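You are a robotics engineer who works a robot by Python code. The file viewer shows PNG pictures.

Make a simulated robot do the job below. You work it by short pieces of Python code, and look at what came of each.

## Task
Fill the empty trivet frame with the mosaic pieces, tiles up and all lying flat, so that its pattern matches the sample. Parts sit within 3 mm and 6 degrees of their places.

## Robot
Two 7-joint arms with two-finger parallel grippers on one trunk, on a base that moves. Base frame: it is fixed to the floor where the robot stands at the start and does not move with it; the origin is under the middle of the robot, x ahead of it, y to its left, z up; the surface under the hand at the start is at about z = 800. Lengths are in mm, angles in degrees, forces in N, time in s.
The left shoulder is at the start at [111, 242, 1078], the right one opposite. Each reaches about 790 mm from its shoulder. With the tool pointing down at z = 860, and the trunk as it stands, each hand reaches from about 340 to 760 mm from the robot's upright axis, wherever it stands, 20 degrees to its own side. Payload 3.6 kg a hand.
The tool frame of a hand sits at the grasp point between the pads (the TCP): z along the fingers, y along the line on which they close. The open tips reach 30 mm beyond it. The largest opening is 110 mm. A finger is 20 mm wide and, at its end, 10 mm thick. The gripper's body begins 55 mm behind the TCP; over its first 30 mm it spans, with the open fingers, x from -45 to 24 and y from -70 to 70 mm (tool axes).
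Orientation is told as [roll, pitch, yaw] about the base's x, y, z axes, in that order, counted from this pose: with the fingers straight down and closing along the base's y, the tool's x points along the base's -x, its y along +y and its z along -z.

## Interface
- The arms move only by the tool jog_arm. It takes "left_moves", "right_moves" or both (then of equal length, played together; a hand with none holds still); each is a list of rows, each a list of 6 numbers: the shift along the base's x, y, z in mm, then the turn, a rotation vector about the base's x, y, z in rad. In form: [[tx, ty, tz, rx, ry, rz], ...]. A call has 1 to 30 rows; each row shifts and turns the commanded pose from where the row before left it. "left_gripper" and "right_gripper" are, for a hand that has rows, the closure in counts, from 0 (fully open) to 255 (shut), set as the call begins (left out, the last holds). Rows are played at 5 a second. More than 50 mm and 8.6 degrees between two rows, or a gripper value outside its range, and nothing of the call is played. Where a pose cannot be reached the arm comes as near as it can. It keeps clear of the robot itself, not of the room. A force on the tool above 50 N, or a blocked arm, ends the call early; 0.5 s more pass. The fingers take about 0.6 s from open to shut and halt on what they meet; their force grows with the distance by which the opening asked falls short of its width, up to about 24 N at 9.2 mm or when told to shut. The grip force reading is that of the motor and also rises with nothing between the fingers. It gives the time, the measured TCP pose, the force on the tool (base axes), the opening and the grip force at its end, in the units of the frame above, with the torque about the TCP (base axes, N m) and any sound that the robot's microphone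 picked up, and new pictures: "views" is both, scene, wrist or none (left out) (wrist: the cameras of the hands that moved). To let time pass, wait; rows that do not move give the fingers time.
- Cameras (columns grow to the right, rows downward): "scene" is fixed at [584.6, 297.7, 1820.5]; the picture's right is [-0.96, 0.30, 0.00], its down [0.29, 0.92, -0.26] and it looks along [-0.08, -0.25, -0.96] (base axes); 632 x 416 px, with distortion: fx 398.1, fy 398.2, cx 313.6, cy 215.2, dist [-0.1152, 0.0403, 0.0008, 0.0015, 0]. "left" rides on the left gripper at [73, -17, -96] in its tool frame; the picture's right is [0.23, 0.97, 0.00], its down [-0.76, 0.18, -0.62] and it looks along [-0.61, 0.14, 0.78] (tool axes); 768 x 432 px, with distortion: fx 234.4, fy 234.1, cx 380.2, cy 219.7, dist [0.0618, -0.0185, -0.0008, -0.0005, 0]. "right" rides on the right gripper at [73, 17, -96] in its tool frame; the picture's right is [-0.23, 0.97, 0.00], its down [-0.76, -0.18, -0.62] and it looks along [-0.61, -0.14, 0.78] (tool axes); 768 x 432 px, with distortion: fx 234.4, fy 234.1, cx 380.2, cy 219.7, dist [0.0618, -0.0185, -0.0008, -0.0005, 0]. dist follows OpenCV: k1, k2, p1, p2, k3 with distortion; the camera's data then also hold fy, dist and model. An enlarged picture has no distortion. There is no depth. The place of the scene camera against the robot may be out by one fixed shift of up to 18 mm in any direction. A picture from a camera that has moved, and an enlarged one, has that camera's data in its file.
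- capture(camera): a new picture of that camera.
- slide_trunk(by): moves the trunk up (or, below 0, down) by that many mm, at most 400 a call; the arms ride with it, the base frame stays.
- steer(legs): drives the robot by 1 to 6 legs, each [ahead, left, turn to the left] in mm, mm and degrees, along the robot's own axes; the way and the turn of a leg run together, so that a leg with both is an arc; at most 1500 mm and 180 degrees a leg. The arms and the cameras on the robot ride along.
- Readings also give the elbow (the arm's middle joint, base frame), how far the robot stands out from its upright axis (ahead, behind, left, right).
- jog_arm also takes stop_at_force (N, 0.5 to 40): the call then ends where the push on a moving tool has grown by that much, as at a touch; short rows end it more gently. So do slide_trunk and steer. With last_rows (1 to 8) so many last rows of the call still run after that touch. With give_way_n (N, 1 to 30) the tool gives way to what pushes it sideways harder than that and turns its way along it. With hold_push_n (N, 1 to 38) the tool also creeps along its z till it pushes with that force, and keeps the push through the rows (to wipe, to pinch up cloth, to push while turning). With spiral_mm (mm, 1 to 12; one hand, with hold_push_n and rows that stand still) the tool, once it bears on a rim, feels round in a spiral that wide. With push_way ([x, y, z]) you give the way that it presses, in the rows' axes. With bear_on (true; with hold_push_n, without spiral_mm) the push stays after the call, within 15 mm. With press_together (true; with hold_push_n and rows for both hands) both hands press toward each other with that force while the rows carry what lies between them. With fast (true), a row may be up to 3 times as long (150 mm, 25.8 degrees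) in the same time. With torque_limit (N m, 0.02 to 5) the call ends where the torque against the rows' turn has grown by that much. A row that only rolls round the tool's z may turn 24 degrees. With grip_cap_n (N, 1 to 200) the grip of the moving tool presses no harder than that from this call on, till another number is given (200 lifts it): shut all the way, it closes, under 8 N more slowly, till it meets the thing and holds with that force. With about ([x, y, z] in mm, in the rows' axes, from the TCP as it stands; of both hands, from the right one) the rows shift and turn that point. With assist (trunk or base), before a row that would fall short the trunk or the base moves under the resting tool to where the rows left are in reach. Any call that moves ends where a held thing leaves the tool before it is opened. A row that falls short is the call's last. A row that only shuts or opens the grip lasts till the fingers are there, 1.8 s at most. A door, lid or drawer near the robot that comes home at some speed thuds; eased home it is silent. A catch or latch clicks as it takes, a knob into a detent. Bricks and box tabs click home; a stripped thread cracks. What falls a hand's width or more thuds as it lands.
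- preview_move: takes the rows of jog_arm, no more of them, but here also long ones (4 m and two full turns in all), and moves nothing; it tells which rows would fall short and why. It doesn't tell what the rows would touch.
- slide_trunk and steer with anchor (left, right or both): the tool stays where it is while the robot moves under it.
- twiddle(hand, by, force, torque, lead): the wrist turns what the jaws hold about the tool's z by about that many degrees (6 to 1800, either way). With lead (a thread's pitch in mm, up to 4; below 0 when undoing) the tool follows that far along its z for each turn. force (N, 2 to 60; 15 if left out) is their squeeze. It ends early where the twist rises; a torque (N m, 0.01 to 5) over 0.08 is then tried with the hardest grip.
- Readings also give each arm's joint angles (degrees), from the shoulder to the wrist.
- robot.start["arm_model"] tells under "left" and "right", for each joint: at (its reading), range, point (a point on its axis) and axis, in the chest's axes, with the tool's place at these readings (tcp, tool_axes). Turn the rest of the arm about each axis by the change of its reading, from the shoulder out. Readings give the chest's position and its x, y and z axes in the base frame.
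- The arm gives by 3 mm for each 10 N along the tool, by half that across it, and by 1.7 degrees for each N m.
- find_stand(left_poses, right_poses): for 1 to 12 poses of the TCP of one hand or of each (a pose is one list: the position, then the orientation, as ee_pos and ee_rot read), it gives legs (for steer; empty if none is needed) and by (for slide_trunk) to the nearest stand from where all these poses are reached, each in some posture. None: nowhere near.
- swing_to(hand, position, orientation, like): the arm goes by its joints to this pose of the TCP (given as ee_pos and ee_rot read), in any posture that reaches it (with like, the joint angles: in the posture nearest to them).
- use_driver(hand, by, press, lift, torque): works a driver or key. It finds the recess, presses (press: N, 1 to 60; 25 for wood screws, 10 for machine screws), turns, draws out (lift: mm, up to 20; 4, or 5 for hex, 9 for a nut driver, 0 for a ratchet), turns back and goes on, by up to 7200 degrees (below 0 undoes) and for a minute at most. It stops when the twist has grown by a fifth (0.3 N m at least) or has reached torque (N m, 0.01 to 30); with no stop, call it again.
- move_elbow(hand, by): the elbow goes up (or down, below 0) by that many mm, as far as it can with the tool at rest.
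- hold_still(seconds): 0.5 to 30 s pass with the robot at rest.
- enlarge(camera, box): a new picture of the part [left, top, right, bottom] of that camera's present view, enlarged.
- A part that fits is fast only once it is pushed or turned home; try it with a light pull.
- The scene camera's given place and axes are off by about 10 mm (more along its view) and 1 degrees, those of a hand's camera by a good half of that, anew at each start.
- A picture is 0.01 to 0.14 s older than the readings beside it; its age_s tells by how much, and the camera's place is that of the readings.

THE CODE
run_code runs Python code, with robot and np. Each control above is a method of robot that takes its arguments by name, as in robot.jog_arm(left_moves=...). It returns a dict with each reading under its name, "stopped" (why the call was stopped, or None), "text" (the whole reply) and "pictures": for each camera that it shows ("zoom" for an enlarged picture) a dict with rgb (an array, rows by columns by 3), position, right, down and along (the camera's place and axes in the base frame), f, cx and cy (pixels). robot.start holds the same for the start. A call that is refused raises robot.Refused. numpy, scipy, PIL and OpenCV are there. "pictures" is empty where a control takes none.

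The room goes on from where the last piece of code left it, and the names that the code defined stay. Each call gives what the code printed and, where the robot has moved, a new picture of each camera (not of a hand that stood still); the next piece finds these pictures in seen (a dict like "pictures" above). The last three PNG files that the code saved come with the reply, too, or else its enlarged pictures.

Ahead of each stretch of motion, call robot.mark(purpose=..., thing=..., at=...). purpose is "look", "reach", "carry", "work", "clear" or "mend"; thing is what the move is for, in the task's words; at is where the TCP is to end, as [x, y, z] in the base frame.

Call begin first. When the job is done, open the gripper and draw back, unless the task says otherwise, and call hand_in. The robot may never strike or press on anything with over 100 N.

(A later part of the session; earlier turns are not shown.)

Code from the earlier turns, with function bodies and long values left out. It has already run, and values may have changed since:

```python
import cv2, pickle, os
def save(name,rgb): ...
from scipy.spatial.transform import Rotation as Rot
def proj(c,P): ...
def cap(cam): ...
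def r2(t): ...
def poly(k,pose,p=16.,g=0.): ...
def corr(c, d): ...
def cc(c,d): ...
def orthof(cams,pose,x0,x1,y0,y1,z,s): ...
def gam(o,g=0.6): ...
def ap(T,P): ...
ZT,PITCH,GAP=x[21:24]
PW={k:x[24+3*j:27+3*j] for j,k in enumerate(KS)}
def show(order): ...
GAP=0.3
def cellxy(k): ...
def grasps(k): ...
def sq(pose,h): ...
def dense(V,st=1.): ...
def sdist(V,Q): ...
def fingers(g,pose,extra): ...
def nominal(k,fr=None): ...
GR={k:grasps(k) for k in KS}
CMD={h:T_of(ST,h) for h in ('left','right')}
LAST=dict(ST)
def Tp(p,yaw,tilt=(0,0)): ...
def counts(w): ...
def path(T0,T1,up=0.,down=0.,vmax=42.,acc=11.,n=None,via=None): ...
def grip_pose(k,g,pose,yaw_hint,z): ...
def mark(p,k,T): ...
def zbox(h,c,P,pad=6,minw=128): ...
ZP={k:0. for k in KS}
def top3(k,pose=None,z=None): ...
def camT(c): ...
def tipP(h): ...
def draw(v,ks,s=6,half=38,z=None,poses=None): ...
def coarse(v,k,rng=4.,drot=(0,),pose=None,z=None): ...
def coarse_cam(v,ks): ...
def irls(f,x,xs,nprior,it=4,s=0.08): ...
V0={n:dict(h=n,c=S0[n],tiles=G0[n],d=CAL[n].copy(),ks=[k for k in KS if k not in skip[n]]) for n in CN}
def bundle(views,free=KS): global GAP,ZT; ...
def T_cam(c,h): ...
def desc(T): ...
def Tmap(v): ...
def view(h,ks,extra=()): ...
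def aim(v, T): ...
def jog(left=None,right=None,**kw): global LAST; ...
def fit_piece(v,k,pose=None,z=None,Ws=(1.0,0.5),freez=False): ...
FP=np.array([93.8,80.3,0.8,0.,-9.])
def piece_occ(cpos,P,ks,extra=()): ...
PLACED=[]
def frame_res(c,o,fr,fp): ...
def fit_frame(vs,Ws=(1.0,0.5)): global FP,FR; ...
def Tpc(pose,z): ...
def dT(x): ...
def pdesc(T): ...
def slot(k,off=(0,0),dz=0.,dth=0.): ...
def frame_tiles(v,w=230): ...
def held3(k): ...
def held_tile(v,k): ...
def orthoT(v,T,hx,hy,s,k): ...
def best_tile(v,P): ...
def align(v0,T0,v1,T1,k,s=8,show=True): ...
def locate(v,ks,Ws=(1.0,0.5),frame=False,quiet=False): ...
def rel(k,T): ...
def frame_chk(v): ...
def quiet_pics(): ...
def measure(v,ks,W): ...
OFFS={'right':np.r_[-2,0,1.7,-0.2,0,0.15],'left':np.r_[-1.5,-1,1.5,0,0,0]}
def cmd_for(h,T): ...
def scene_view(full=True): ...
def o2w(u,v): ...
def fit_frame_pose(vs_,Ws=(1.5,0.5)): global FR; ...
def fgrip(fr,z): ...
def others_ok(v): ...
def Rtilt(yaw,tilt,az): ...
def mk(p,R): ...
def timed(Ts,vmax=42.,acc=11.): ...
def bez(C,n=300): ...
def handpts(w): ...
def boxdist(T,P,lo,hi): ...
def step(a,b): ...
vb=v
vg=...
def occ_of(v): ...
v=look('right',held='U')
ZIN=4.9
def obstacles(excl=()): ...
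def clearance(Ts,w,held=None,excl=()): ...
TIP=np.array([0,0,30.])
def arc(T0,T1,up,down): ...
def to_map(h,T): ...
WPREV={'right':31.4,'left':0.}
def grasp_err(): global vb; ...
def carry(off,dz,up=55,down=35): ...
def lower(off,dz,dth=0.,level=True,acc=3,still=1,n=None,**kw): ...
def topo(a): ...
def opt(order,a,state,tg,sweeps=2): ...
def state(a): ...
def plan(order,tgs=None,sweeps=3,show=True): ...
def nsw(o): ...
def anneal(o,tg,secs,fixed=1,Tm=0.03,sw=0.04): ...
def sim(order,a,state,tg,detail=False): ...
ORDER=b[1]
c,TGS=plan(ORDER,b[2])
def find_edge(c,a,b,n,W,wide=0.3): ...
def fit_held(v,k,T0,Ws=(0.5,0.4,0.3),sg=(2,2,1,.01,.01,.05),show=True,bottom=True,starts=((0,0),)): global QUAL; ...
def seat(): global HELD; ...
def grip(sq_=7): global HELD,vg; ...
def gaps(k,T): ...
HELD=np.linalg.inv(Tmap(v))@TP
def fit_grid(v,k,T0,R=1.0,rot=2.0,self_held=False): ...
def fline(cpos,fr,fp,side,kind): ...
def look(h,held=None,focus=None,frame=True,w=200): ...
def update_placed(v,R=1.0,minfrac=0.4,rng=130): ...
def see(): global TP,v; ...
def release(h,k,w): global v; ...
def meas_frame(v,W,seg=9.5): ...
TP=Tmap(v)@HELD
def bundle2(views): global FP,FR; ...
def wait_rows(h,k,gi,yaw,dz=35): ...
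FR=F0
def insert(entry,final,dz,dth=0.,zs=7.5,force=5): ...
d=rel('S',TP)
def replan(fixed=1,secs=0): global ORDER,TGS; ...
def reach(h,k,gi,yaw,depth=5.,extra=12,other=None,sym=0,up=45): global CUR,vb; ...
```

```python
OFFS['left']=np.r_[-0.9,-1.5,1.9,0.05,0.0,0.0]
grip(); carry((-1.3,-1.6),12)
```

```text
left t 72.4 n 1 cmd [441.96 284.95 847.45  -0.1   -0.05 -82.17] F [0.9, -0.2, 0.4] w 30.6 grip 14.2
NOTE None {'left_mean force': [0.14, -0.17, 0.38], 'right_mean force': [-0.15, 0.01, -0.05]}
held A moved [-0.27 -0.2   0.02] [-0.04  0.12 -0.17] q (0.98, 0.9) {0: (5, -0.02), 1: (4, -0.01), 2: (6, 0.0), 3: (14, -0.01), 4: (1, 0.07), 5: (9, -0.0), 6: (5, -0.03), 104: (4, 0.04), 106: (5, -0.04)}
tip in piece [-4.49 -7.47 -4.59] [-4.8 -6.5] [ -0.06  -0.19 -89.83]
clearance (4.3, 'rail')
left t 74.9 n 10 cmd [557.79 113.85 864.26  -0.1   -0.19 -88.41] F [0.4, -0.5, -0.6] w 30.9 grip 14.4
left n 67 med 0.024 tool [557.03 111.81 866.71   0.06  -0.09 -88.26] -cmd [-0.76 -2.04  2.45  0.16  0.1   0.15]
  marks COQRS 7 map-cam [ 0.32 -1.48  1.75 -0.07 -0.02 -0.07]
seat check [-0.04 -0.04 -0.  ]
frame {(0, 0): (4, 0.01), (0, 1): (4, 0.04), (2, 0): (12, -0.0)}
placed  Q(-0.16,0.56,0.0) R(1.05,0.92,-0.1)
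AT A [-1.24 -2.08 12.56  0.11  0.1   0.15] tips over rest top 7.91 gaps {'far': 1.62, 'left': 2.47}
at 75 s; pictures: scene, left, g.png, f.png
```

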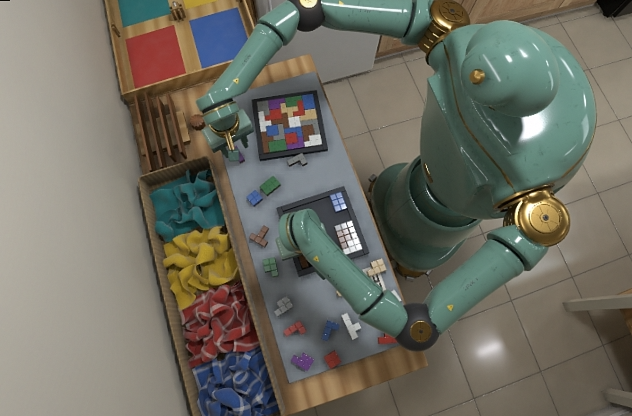

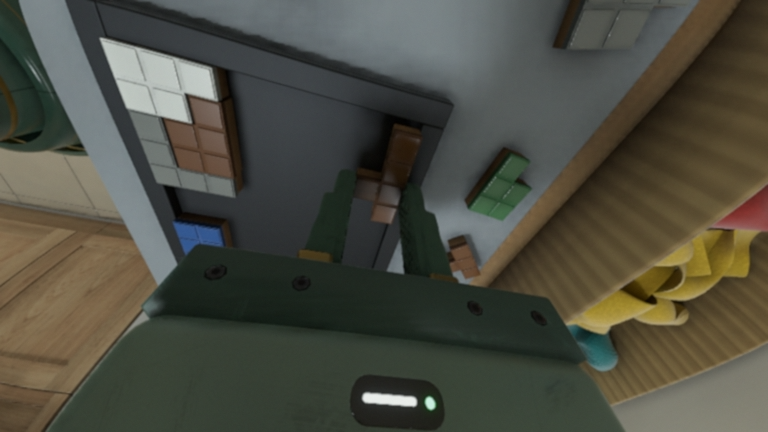

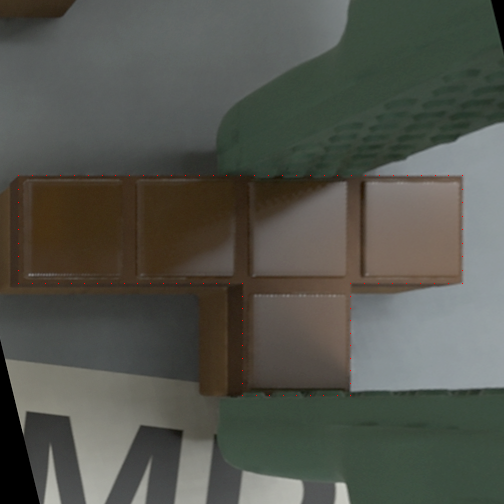

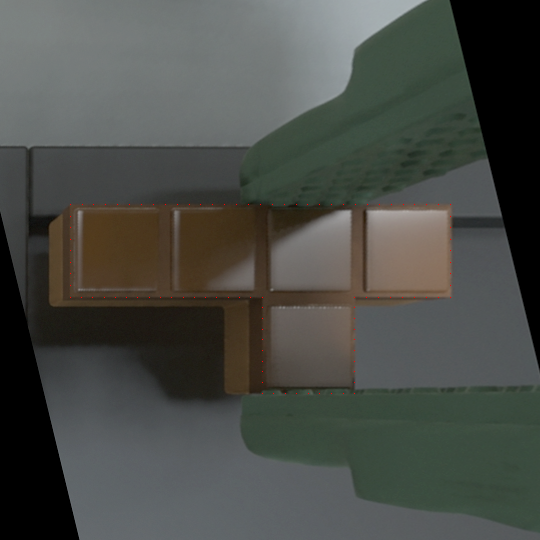

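```python
insert((-1.0,-1.8),(0.35,-1.35),1.7)
```

```text
left t 76.3 n 5 cmd [559.29 114.69 853.41  -0.22  -0.29 -88.56] F [0.2, -0.4, 0.5] w 30.9 grip 14.3
left n 62 med 0.024 tool [557.9  112.83 854.93  -0.12  -0.52 -88.74] -cmd [-1.39 -1.86  1.52  0.1  -0.23 -0.18]
  marks COQRS 7 map-cam [-0.65 -0.86  1.56 -0.05  0.   -0.07]
seat check [-0.02 -0.04 -0.  ]
frame {(0, 0): (3, -0.01), (0, 1): (4, 0.04), (2, 0): (11, 0.0)}
placed  Q(-0.18,0.59,-0.1) R(1.03,0.95,-0.1)
AT A [-0.09 -1.21  0.78 -0.07 -0.33 -0.33] tips over rest top -4.07 gaps {'far': 0.26, 'left': 1.62}
at 76 s; pictures: scene, left, f.png
```

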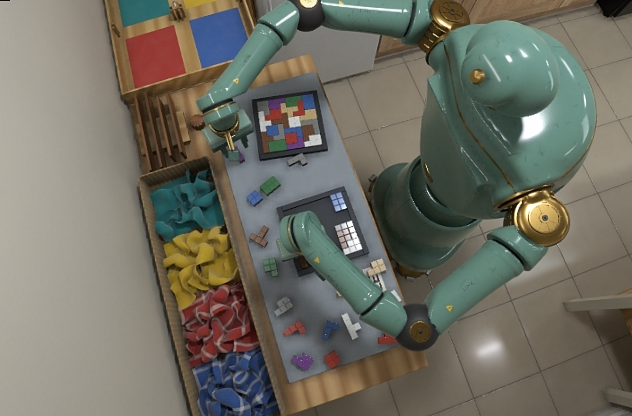

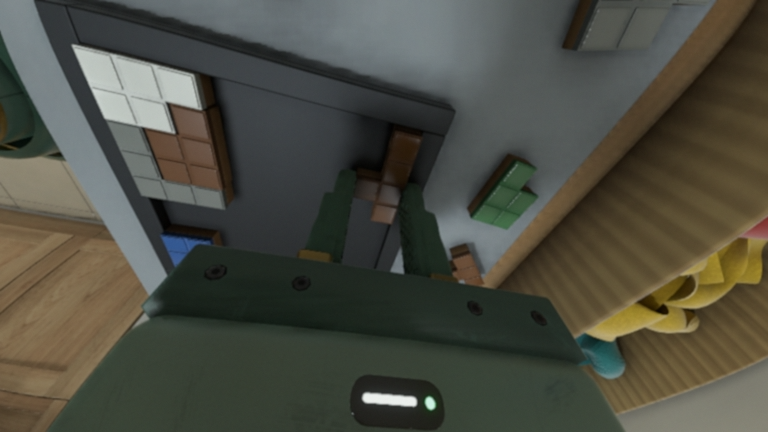

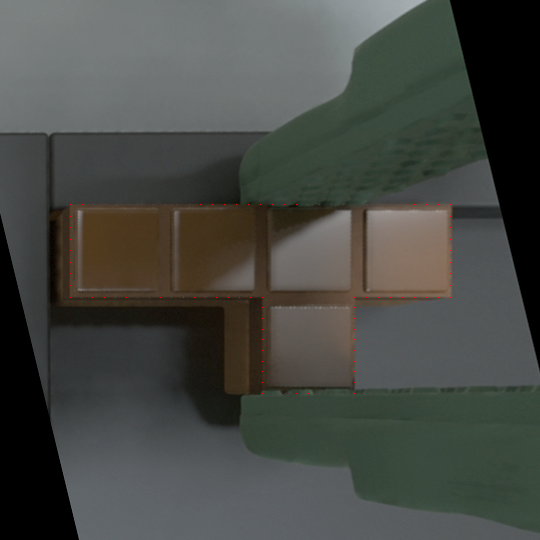

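```python
release('left','A',43.4)
GR['B'][0]['g']=np.array([-4.8,1.5])
e=reach('right','J',2,-77,depth=4.8,other={'left':wait_rows('left','B',0,-83)},up=0); WPREV['left']=0
```

```text
left t 76.9 n 1 cmd [559.29 114.69 853.41  -0.22  -0.29 -88.56] F [0.2, 0.1, 0.0] w 43.7 grip 0.1
NOTE None {'left_mean force': [0.19, -0.05, 0.02], 'right_mean force': [-0.29, -0.08, 0.41]}
left n 65 med 0.023 tool [558.65 112.87 855.2   -0.13  -0.45 -88.74] -cmd [-0.64 -1.82  1.79  0.09 -0.16 -0.18]
  marks ACOQRS 8 map-cam [-1.74 -0.2   0.93 -0.04  0.01 -0.09]
frame {(0, 0): (6, -0.0), (0, 1): (4, 0.05), (2, 0): (11, -0.0)}
placed  Q(-0.17,0.55,-0.1) R(1.06,0.90,-0.1) A(0.14,-0.93,-0.3 moved 0.23,0.28)
held A moved [-0.02  0.05  0.16] [ 0.01 -0.1  -0.01] q (0.96, 0.1) {0: (6, -0.01), 1: (6, -0.0), 2: (6, 0.0), 3: (14, 0.01), 4: (6, 0.0), 5: (12, -0.0), 6: (6, -0.01), 7: (6, -0.0)}
LIES A [ 0.14 -0.93  0.   -0.    0.   -0.28] free fit [ 0.13 -0.89  0.16  0.01 -0.1  -0.29] {'far': 0.14, 'left': 1.35}
(0.8, 'rail') (6.7, 'A')
opening 27.4 split False clearance (99, '') (2.8, 'J')
left t 79.4 n 10 cmd [496.31 324.76 886.95  -0.05   0.   -83.01] F [-0.2, 0.3, -0.9] w 43.7 grip 0.1
right t 79.4 n 10 cmd [ 649.05 -191.98  847.35    0.15   -0.05  -76.72] F [0.8, -0.6, -0.1] w 27.9 grip 0.0
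right n 41 med 0.008 tool [ 648.51 -191.31  849.1     0.1    -0.14  -76.46] -cmd [-0.54  0.67  1.75 -0.05 -0.09  0.26]
  marks GJ 3 map-cam [-0.97  0.48  1.42  0.01  0.06  0.09]
grasp error (tool axes, +z deeper) [ 0.25  1.22 -0.05  0.1  -0.14  0.11]
at 79 s; pictures: scene, right, left, f.png
```

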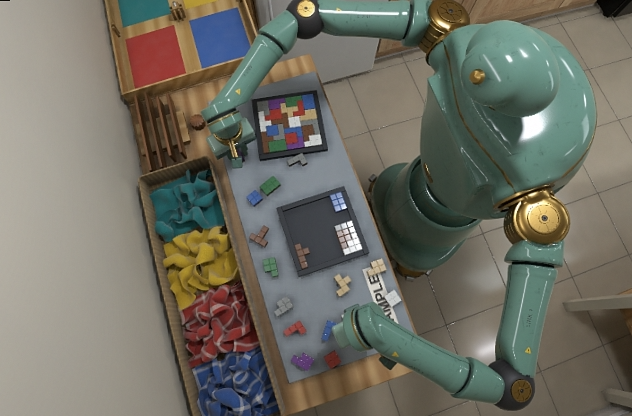

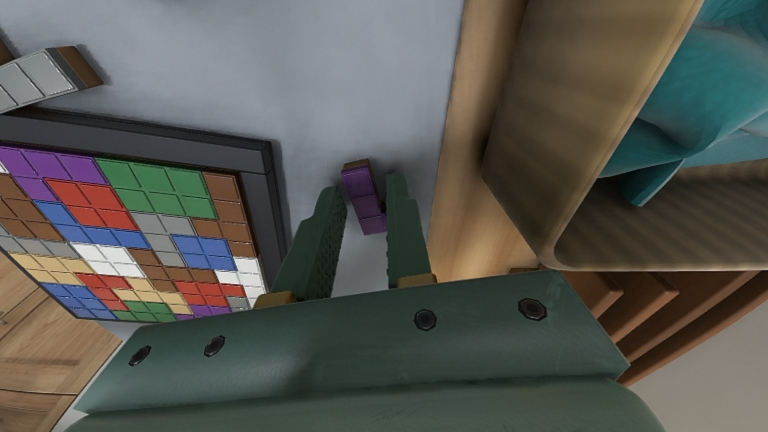

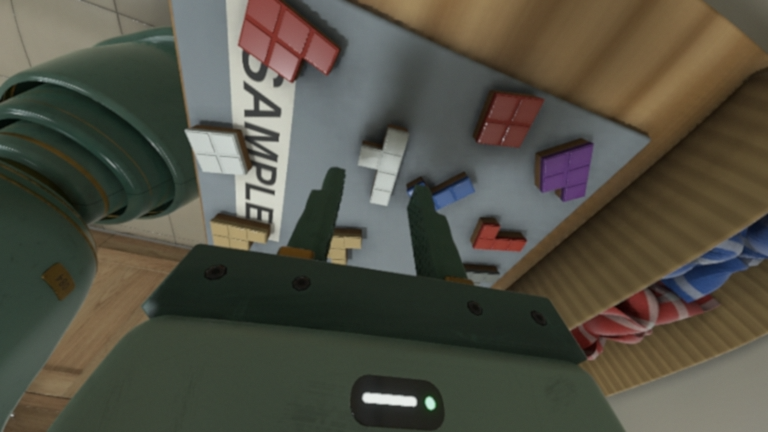

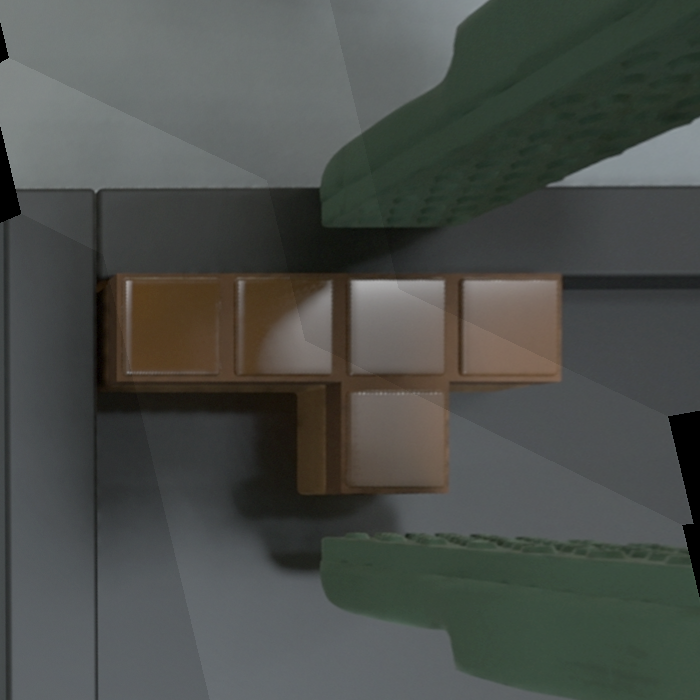

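```python
OFFS['right']=np.r_[-1.4,-0.2,1.8,-0.15,0.0,0.25]
grip(); carry((2.3,-1.3),16.5)
```

```text
right t 80.4 n 1 cmd [ 649.05 -191.98  847.35    0.15   -0.05  -76.72] F [0.8, 0.1, 0.3] w 14.5 grip 14.5
NOTE None {'left_mean force': [0.2, -0.1, -0.1], 'right_mean force': [0.05, 0.0, 0.28]}
held J moved [ 1.36 -0.08 -0.2 ] [-0.04 -0.18  0.18] q (1.0, 1.1) {2: (3, -0.0), 3: (6, 0.0), 4: (7, -0.01)}
tip in piece [ 7.38  4.06 -4.72] [8.5 4. ] [ -0.04   0.12 179.82]
clearance (4.0, 'R')
right t 84.5 n 18 cmd [ 492.31  144.33  868.73    0.11    0.11 -179.01] F [0.4, 0.0, -0.2] w 14.5 grip 15.0
right n 124 med 0.026 tool [ 491.1   144.45  870.8    -0.05    0.37 -178.66] -cmd [-1.21  0.12  2.07 -0.16  0.26  0.35]
  marks ABLMRSU 9 map-cam [-0.82  0.34  0.61 -0.05  0.07  0.01]
seat check [ 0.02  0.02 -0.05]
frame {(1, 0): (8, 0.02), (1, 1): (4, -0.03), (2, 0): (14, 0.02), (3, 1): (10, -0.16)}
placed  R(1.10,0.45,-0.1 moved 0.04,-0.45) A(0.43,-0.98,-0.2 moved 0.29,-0.05)
AT J [ 2.39 -1.   16.8  -0.01  0.25  0.09] tips over rest top 11.97 gaps {'Q': 3.06, 'R': 1.76, 'left': 1.4}
at 84 s; pictures: scene, right, g.png, f.png
```

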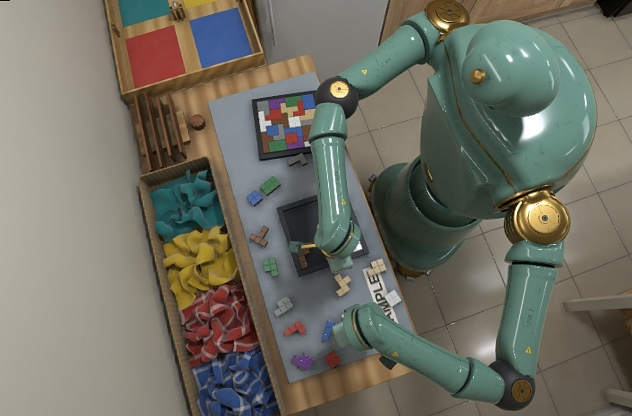

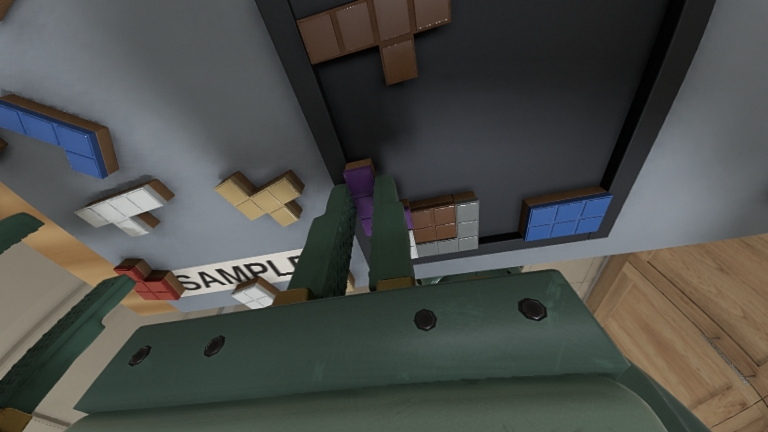

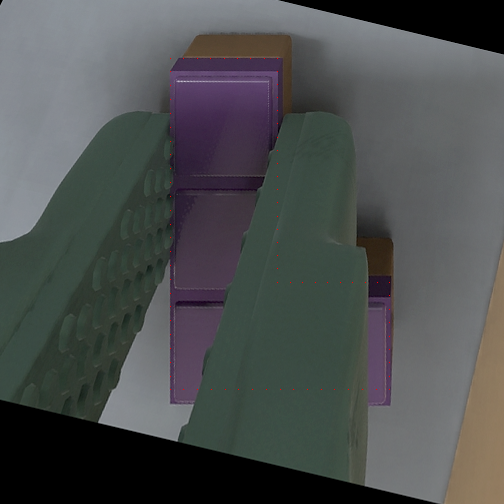

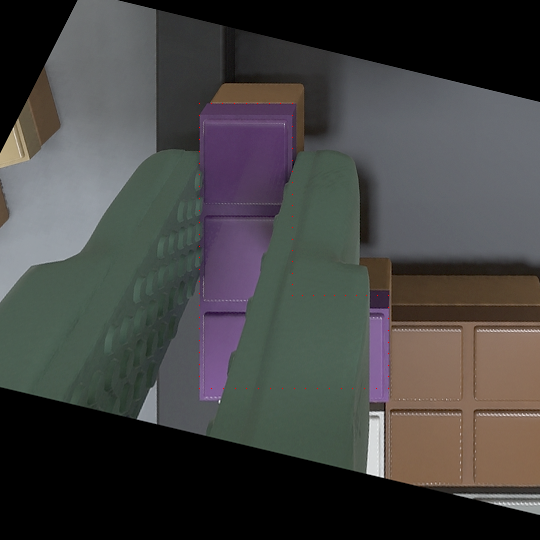

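```python
def orthoT(v,T,hx,hy,s,k):
    c=best_tile(v,ap(T,held3(k)))
    X,Y=np.meshgrid(hx-(np.arange(int(2*hx*s))+.5)/s,hy-(np.arange(int(2*hy*s))+.5)/s,indexing='ij')
    uv=proj(c,ap(T,np.stack([X,Y,0*X],-1))).astype(np.float32); o=gam(cv2.remap(c['rgb'],uv[...,0],uv[...,1],cv2.INTER_CUBIC),.7)
    for q in dense(poly(k,[0,0,0],16,GAP),4): cv2.circle(o,(int((hy-q[1])*s),int((hx-q[0])*s)),1,(255,255,0),-1)
    return o
def seat():
    global HELD
    h,k,g=CUR['h'],CUR['k'],CUR['g']; ax=g['ax']
    A=Tmap(vg); T0=Tpc(PW[k],ZT+0.0); y=A[:3,1]; a=T0[:3,ax]*np.sign(T0[:3,ax]@y); pv=ap(T0,[*g['g'],-2.5])
    Rr=Rot.from_rotvec(np.cross(a,y)).as_matrix(); T0=mk(pv+Rr@(T0[:3,3]-pv),Rr@T0[:3,:3]); T0[:3,3]+=y*((ap(A,TIP)-pv)@y)
    o=fit_grid(vg,k,T0,R=2.2,rot=.5,self_held=True); e=np.eye(2)[1-ax]; s0=o[2][1-ax] if o else 0; print('grid',o and o[2])
    sg=np.r_[1.2,1.2,.4,.004,.004,.004]; sg[ax]=.3; sg[3+ax]=.008
    T=fit_held(vg,k,T0,sg=sg,starts=[e*(s0+s) for s in (-.3,0,.3)]); HELD=np.linalg.inv(A)@T
    print('tip in piece',ap(np.linalg.inv(HELD),TIP).round(2),g['g'],desc(np.linalg.inv(HELD))[3:]); save('g.png',orthoT(vg,T,36,36,6,k))
seat(); TP=Tmap(v)@HELD; v['held']=[(ap(TP,held3('J'))[:,:2],TP[2,3])]; print(fit_grid(v,'J',TP,self_held=True)[2]); update_placed(v); print(rel('J',TP),gaps('J',TP))
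save('f.png',orthoT(v,TP,45,45,6,'J'))
```

```text
grid [-0.51  -0.12   0.004]
held J moved [-0.46 -0.09 -0.04] [-0.01 -0.37  0.13] q (0.79, 0.8) {2: (2, -0.01), 3: (6, -0.0), 4: (6, -0.01), 103: (5, 0.22)}
tip in piece [ 9.19  4.07 -4.77] [8.5 4. ] [  0.01   0.3  179.87]
[ 0.     0.02  -0.001]
placed  R(1.11,0.45,-0.1) A(0.43,-0.99,-0.2)
[ 0.56 -1.01 16.84 -0.05  0.06  0.04] {'Q': 1.29, 'R': -0.03, 'left': 1.44}
at 84 s; pictures: g.png, f.png
```

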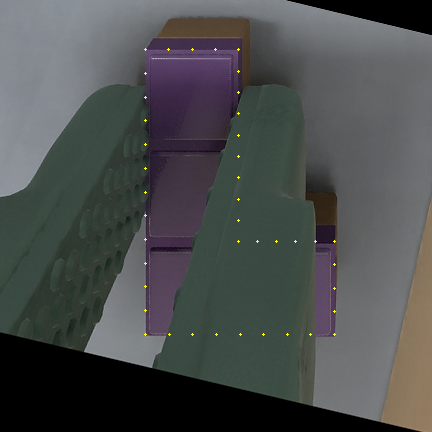

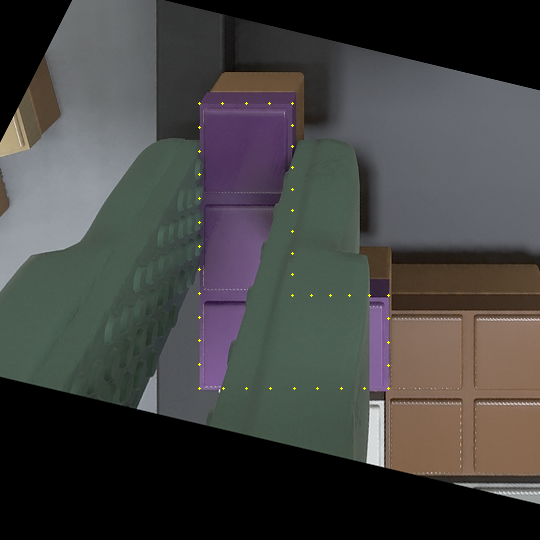

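```python
def insert(entry,final,dz,dth=0.,zs=7.5,force=5,ze=13.5):
    h,k=CUR['h'],CUR['k']; cur=rel(k,TP); z0=cur[2]; pre=[]
    if np.linalg.norm(cur[:2]-entry)>0.7 and z0>ze+1.5: pre=[z0-(z0-ze)*.1,z0-(z0-ze)*.3]; z0=pre[-1]
    n=int(np.ceil((z0-dz)/3.0))+1; u=np.linspace(0,1,n+1)[1:]; zz=z0+(dz-z0)*(0.45*(3*u**2-2*u**3)+0.55*np.sin(u*np.pi/2))
    C0=CMD[h]; rows=[]; zb=0.7*((Tmap(v)[2,3]-v['cmd'][2,3])-OFFS[h][2])
    for z in pre+list(zz):
        f=np.clip((zs-z)/max(zs-dz,1e-3),0,1)**1.5; off=np.array(entry)*(1-f)+np.array(final)*f
        C1=aim(v,slot(k,off,z+zb*(cur[2]-z)/(cur[2]-dz),np.radians(dth))@np.linalg.inv(HELD)); rows.append(step(C0,C1)); C0=C1
    r=jog(**{h:rows},stop_at_force=force)
    if r['stopped']: CMD[h]=cmd_for(h,T_cam(cap(h),h))
    see()
insert((2.2,-1.2),(-0.8,0.15),1.4,zs=8.5)
```

```text
right t 86.4 n 8 cmd [ 490.9   145.43  853.49    0.17    0.05 -179.05] F [-0.1, -0.7, -0.9] w 14.5 grip 14.8
right n 104 med 0.018 tool [ 489.51  145.91  854.69    0.03    0.37 -178.72] -cmd [-1.39  0.48  1.2  -0.14  0.32  0.33]
  marks ABLMRSU 9 map-cam [-0.57  1.55  1.57  0.1   0.03  0.  ]
seat check [ 0.07  0.03 -0.05]
frame {(1, 0): (8, 0.02), (1, 1): (3, 0.0), (3, 0): (10, 0.01)}
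placed  R(0.13,0.79,1.1 moved -0.98,0.34) A(0.22,-0.93,-0.3 moved -0.21,0.06)
AT J [-1.    0.53  0.73  0.02  0.07 -0.02] tips over rest top -4.13 gaps {'Q': -0.26, 'R': -0.35, 'left': -0.1}
at 86 s; pictures: scene, right, f.png
```

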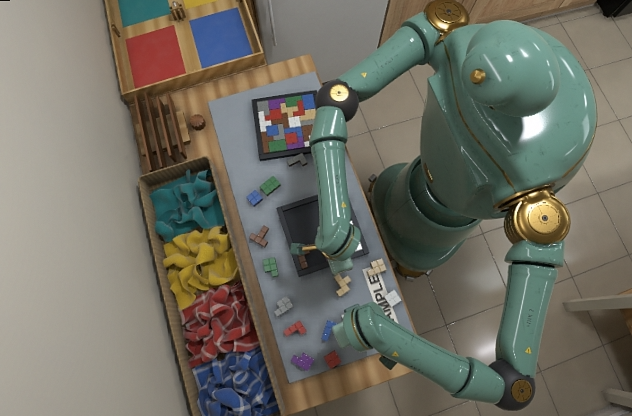

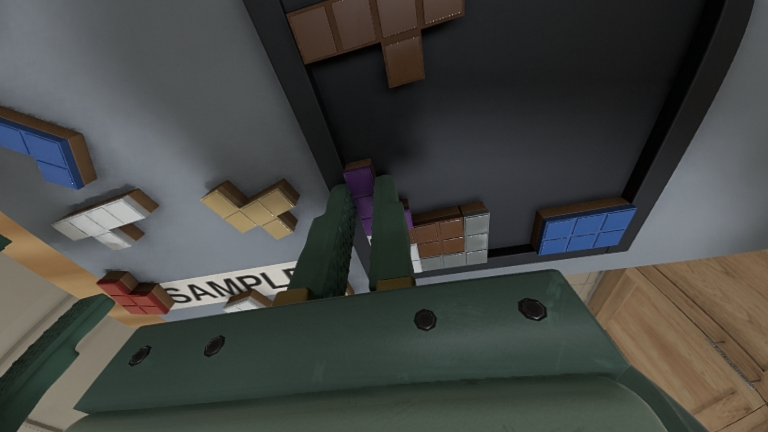

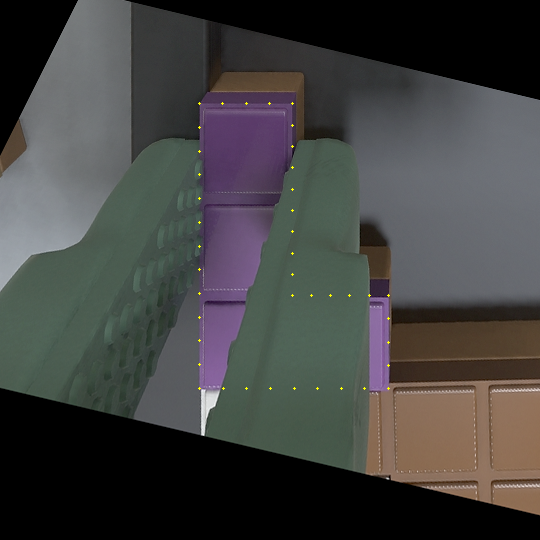

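```python
def release(h,k,w,lift=0.):
    global v
    mark('clear',k,Tmap(v)); r=jog(**{h:[[0.,0.,lift,0.,0.,0.]],h+'_gripper':counts(w)})
    PW[k]=np.r_[TP[:2,3],np.radians(pdesc(TP)[5])]; ZP[k]=ZIN
    if k not in PLACED: PLACED.append(k)
    v=look(h,focus=k); frame_chk(v); update_placed(v,R=1.2,minfrac=.55); T=Tpc(PW[k],ZT+ZIN)
    T2=fit_held(v,k,T,Ws=(.3,.3),sg=(2,2,2,.03,.03,.05),bottom=False,show=False); print('LIES',k,rel(k,T),'free fit',rel(k,T2),QUAL,gaps(k,T))
    cams=[cc(c,v['d']) for c in v['tiles']]; save('f.png',gam(orthof(cams,PW[k],-50,50,-50,50,ZT+ZIN,6),.75))
    return abs(rel(k,T2)[2])<0.9 and np.abs(rel(k,T)[:2]-rel(k,TP)[:2]).max()<0.8 and r[h+'_gripper_width']>w-2
ok=release('right','J',43.4,lift=1.)
GR['D'][1]['g']=np.array([-4.5,0.]); OFFS['right'][2]=1.7
if ok: e=reach('right','D',1,-157,depth=4.6)
```

```text
right t 87.2 n 1 cmd [ 490.9   145.43  854.49    0.17    0.05 -179.05] F [0.2, 0.3, 0.5] w 43.3 grip 0.1
right n 102 med 0.021 tool [ 489.23  145.78  855.41    0.01    0.38 -178.72] -cmd [-1.67  0.35  0.92 -0.16  0.33  0.33]
  marks ABJLMQRSU 8 map-cam [-0.58 -0.85  1.05  0.05  0.01 -0.06]
frame {(1, 0): (13, 0.0), (1, 1): (3, 0.02), (3, 0): (9, 0.01)}
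placed  A(0.22,-0.93,-0.3) J(-0.81,0.06,0.1 moved 0.18,-0.48)
LIES J [-0.81  0.06  0.   -0.    0.    0.08] free fit [-0.83  0.06  0.03  0.1  -0.05  0.05] (1.0, 0.1) {'Q': -0.09, 'R': -0.13, 'left': 0.35}
opening 43.4 split False clearance (1.7, 'rail') (4.9, 'J')
right t 89.9 n 11 cmd [ 586.82  -84.63  847.55    0.15   -0.   -156.82] F [0.1, 0.2, -0.3] w 43.3 grip 0.1
right n 72 med 0.017 tool [ 584.89  -84.    849.61   -0.04    0.38 -156.61] -cmd [-1.93  0.63  2.06 -0.19  0.38  0.21]
  marks DEH 6 map-cam [-1.07  1.26  0.33  0.09  0.03  0.02]
grasp error (tool axes, +z deeper) [-0.35 -1.03 -0.37 -0.04  0.38 -0.04]
at 90 s; pictures: scene, right, f.png
```

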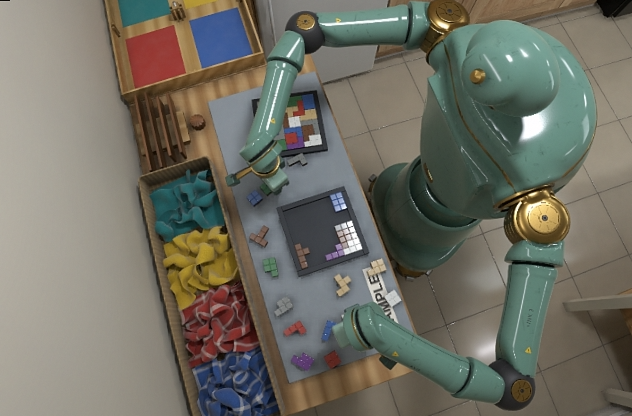

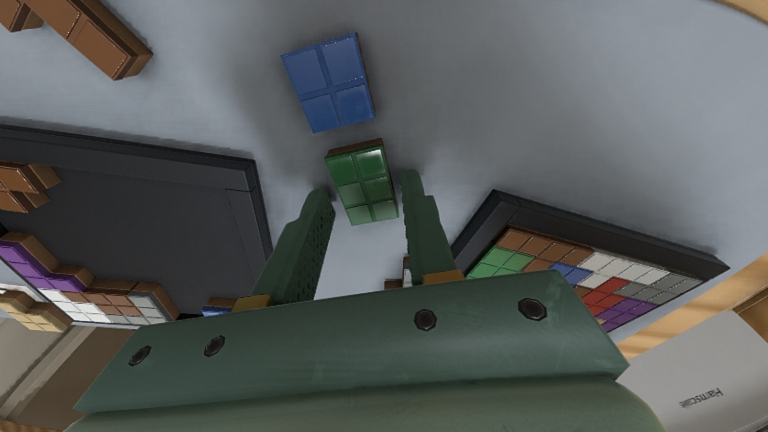

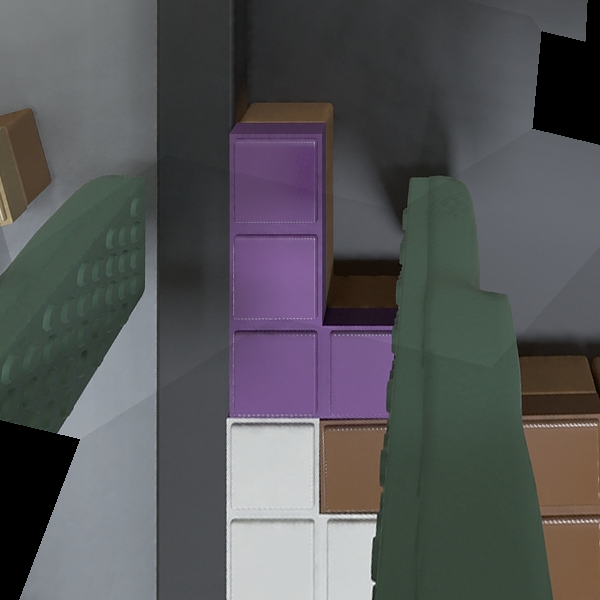

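```python
def scene_check(update=False,R=1.2,pic=False):
    vs=dict(h='scene',c=cap('scene'),tiles=[],d=V0['scene']['d'].copy(),placed=list(PLACED)); c=corr(vs['c'],vs['d'])
    for y0,y1 in ((-100,-20),(-40,40),(20,100)):
        for x0,x1 in ((-100,12),(-12,100)):
            P=np.array([[x,y] for x in (x0,x1) for y in (y0,y1)])@r2(FR[2]).T+FR[:2]; vs['tiles'].append(zbox('scene',c,np.c_[P,np.full(4,ZT)],pad=3,minw=100))
    for W in (.8,.4):
        o=meas_frame(vs,W); c=cc(vs['tiles'][0],vs['d'])
        x=irls(lambda x: np.r_[frame_res(c,o,x,FP),(x-FR)*[.05,.05,5]],FR.copy(),np.array([1,1,.01]),3)
    M=Tpc(x,0)@np.linalg.inv(Tpc(FR,0)); s=''
    for j in PLACED:
        g=fit_grid(vs,j,M@Tpc(PW[j],ZT+ZIN),R=R); T=np.linalg.inv(M)@g[0]; d=rel(j,T); s+=' %s(%.2f,%.2f,%.1f|%.2f,%.2f)'%(j,d[0],d[1],d[5],*g[2][:2])
        if update is True or (update and j in update): PW[j]=np.r_[T[:2,3],np.arctan2(T[1,0],T[0,0])]
    print('scene: frame',((x-FR)*[1,1,57.3]).round(2),len(o),s)
    if pic: save('s.png',gam(orthof([cc(c,vs['d']) for c in vs['tiles']],x,-100,100,-100,100,ZT+ZIN,4.5),.85))
    return vs
def best_entry(k,pref=(0,0),cap=1.7):
    Vs=[poly(j,PW[j],16,GAP) for j in PLACED if j!=k and sdist(poly(j,PW[j]),dense(poly(k,nominal(k)),4)).min()<6]; n0=nominal(k)
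    def mg(x):
        Vk=poly(k,np.r_[n0[:2]+r2(FR[2])@x[:2],n0[2]+np.radians(x[2])],16,GAP)
        g=[80.15-np.abs((Vk-FR[:2])@r2(FR[2])).max(0)]+[np.r_[sdist(V,Vk),sdist(Vk,V),sdist(V,dense(Vk,6)).min()] for V in Vs]
        return np.concatenate(g)
    def cost(x):
        g=mg(x); return np.log(np.exp(-g*3).sum()+np.exp(-3*cap)*2)/3+0.012*((x[:2]-pref)**2).sum()+0.15*x[2]**2
    from scipy.optimize import minimize
    x0=min([np.array([a,b,0.]) for a in np.arange(-3,3.1,1) for b in np.arange(-3,3.1,1)],key=cost)
    x=minimize(cost,x0,method='Nelder-Mead',options=dict(initial_simplex=[x0,x0+[.4,0,0],x0+[0,.4,0],x0+[0,0,.4]],xatol=.02,fatol=.002)).x
    print('entry',k,x.round(2),'gap',mg(x).min().round(2)); return x
scene_check(update='QRSU',pic=True); replan(); en=best_entry('D',(0.8,0.4))
grip(); carry(en[:2],16)
```

```text
scene: frame [-0.02 -0.1   0.01] 51  U(0.29,-0.25,0.1|0.35,0.22) Q(-0.14,0.68,-0.1|0.03,0.14) R(0.15,1.03,1.0|0.03,0.24) S(0.24,1.12,-0.2|0.12,-0.09) A(1.07,-0.77,-0.2|0.85,0.16) J(-0.70,0.15,0.1|0.12,0.10)
DEGBCTPIFOMHKNL 0.47 0.44 D(0.8,0.4|c 1.0,0.9) E(-1.2,-1.2|c 2.7,2.0) G(-0.4,0.8|c 1.9,1.3) B(0.4,1.2|c 0.9,1.9) C(0.4,-0.6|c 2.5,0.9) T(-0.4,1.0|c 2.5,1.2) P(-1.0,1.6|c 2.4,3.0) I(1.0,-0.4|c 2.6,2.5) F(1.0,-1.0|c 2.7,1.1) O(-1.0,-0.4|c 1.1,1.3) M(-1.6,-1.0|c 1.3,1.4) H(1.2,-1.2|c 1.0,1.1) K(1.4,1.0|c 1.1,2.5) N(0.2,-1.0|c 0.9,1.7) L(0.0,0.0|c 1.0,1.1)
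entry D [-0.23 -0.37 -0.  ] gap 0.81
right t 90.4 n 1 cmd [ 586.82  -84.63  847.55    0.15   -0.   -156.82] F [0.6, 0.5, 0.6] w 30.7 grip 14.6
NOTE None {'left_mean force': [-0.26, 0.04, 0.0], 'right_mean force': [0.06, -0.13, -0.02]}
grid [-1.39  -0.03  -0.003]
held D moved [-0.73 -0.07  0.4 ] [0.17 0.5  0.05] q (1.0, 1.1) {0: (6, 0.11), 1: (12, -0.0), 2: (8, 0.0), 3: (9, 0.01), 101: (11, 0.0)}
tip in piece [-4.08  0.06 -4.67] [-4.5  0. ] [ -0.17  -0.13 179.95]
clearance (3.4, 'A')
right t 93.1 n 11 cmd [ 530.35  138.28  868.37   -0.02   -0.13 -178.88] F [0.3, -0.1, -0.7] w 30.7 grip 14.1
right n 91 med 0.028 tool [ 528.51  138.18  870.08   -0.26    0.11 -178.71] -cmd [-1.84 -0.1   1.71 -0.24  0.24  0.17]
  marks AJLMPSU 10 map-cam [ 0.06 -1.86  0.7   0.11  0.05  0.08]
seat check [ 0.03 -0.05 -0.  ]
frame {(1, 0): (11, 0.0), (3, 0): (11, -0.01), (3, 1): (4, -0.18)}
placed  A(0.13,-0.94,-0.3) J(-0.90,0.07,-0.0)
AT D [-0.78 -0.3  15.99 -0.09  0.25 -0.09] tips over rest top 11.19 gaps {'A': 1.08, 'J': 0.65, 'left': 0.73}
at 93 s; pictures: scene, right, s.png, g.png, f.png
```

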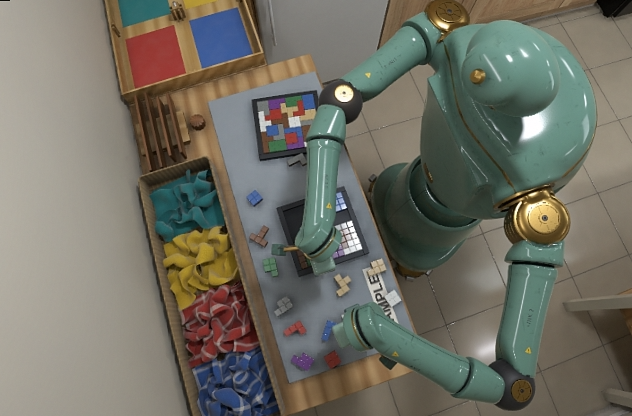

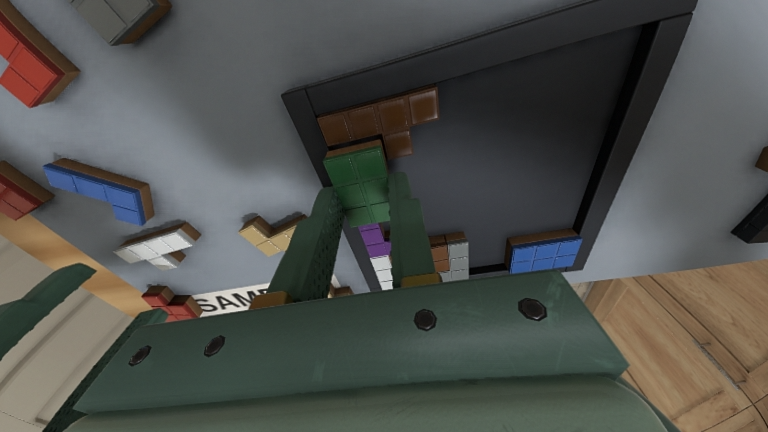

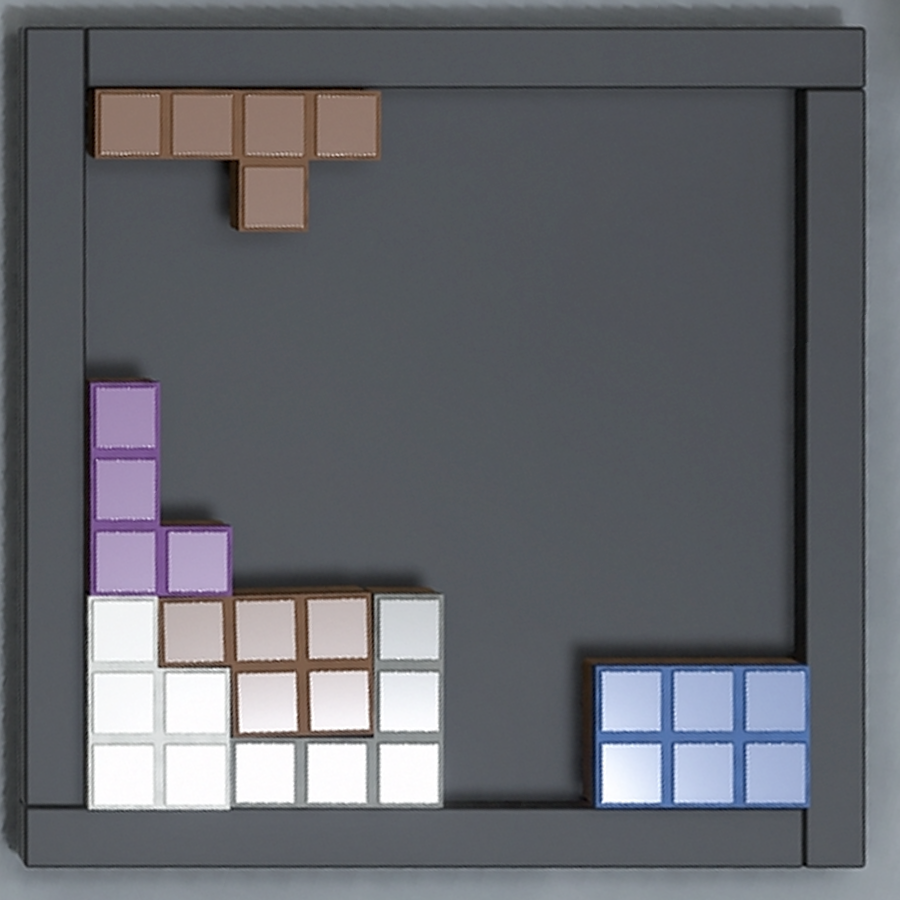

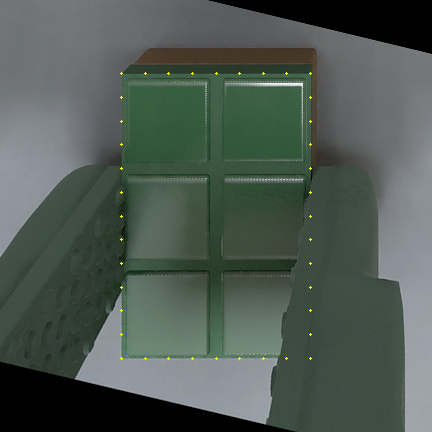

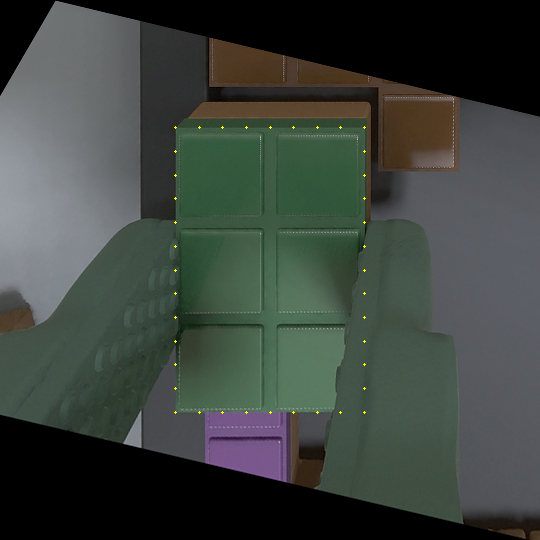

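```python
insert((-0.35,-0.5),(0.65,0.15),1.4)
```

```text
right t 94.6 n 6 cmd [ 531.66  138.73  853.77    0.07   -0.38 -178.79] F [-2.0, -0.9, 0.3] w 30.7 grip 14.6
right n 66 med 0.017 tool [ 530.36  138.75  855.43    0.15   -0.   -178.69] -cmd [-1.3   0.02  1.66  0.08  0.38  0.1 ]
  marks AJLM 8 map-cam [-0.18 -0.26  0.02  0.14  0.07 -0.02]
seat check [ 0.04 -0.05 -0.  ]
frame {(1, 0): (8, 0.01), (3, 0): (11, 0.01), (3, 1): (1, -0.58)}
placed  A(0.52,-0.96,-0.1 moved 0.39,-0.02) J(-0.86,0.08,0.1)
AT D [ 1.13  0.4   1.35  0.32  0.13 -0.07] tips over rest top -3.39 gaps {'A': -0.01, 'J': 2.55, 'left': -0.06}
at 95 s; pictures: scene, right, f.png
```

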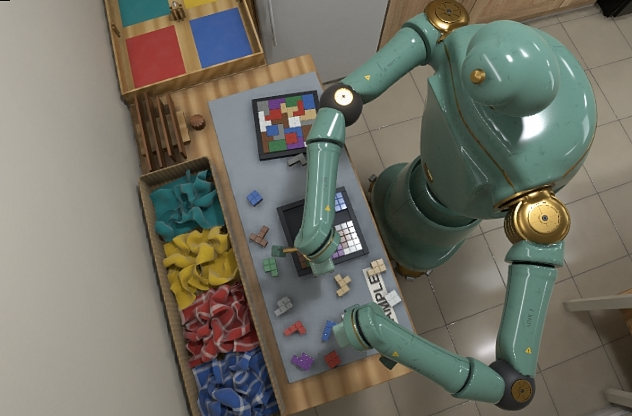

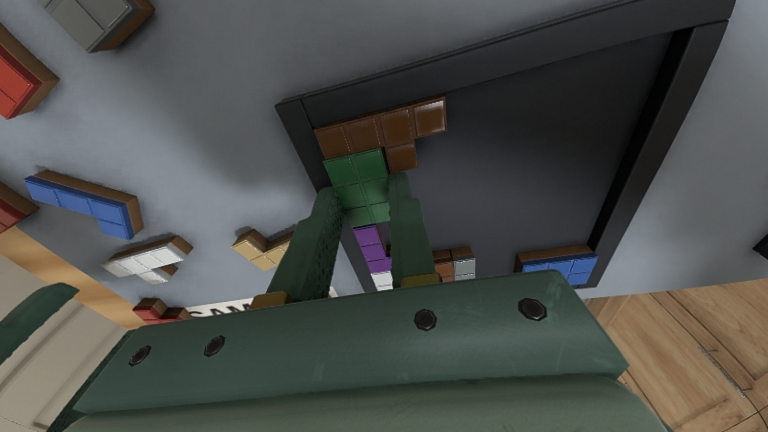

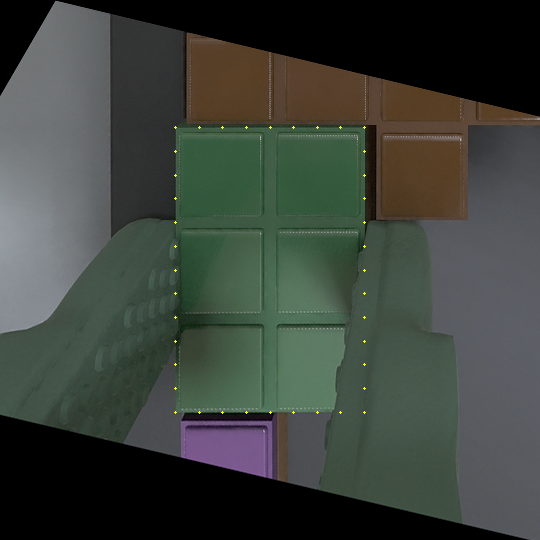

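```python
ok=release('right','D',43.4)
GR['E'][1]['g']=np.array([-11.5,0.])
print(np.degrees(PW['E'][2]))
if ok: e=reach('right','E',1,-157,depth=6.5)
```

```text
right t 95.3 n 1 cmd [ 531.66  138.73  853.77    0.07   -0.38 -178.79] F [0.3, -0.2, 0.7] w 43.4 grip 0.0
NOTE None {'left_mean force': [-0.01, 0.44, 0.04], 'right_mean force': [-0.31, -0.16, 0.11]}
right n 54 med 0.012 tool [ 530.33  138.42  855.08   -0.01   -0.23 -178.7 ] -cmd [-1.33 -0.31  1.31 -0.08  0.15  0.09]
  marks ADJL 8 map-cam [-0.27 -0.15 -0.19  0.06 -0.06 -0.04]
frame {(1, 0): (9, 0.0), (3, 0): (11, -0.0), (3, 1): (1, -0.52)}
placed  A(0.55,-1.00,-0.1) J(-0.87,0.07,0.1) D(0.95,0.46,0.0)
LIES D [ 0.95  0.46  0.   -0.    0.    0.03] free fit [ 1.    0.46  0.02  0.07 -0.1  -0.03] (1.0, 0.1) {'A': 0.18, 'J': 2.41, 'left': -0.02}
23.386889593961843
opening 43.4 split False clearance (0.9, 'rail') (3.5, 'A')
right t 97.9 n 11 cmd [ 628.92  -66.39  845.65    0.15   -0.   -156.86] F [-0.4, 0.5, 0.7] w 43.4 grip 0.1
right n 61 med 0.023 tool [ 627.06  -66.43  846.83   -0.16    0.38 -156.88] -cmd [-1.86 -0.04  1.18 -0.31  0.38 -0.02]
  marks EH 4 map-cam [-0.3   0.64  0.15  0.    0.12 -0.06]
grasp error (tool axes, +z deeper) [-0.57 -0.33  0.52 -0.16  0.38 -0.27]
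at 98 s; pictures: scene, right, f.png
```

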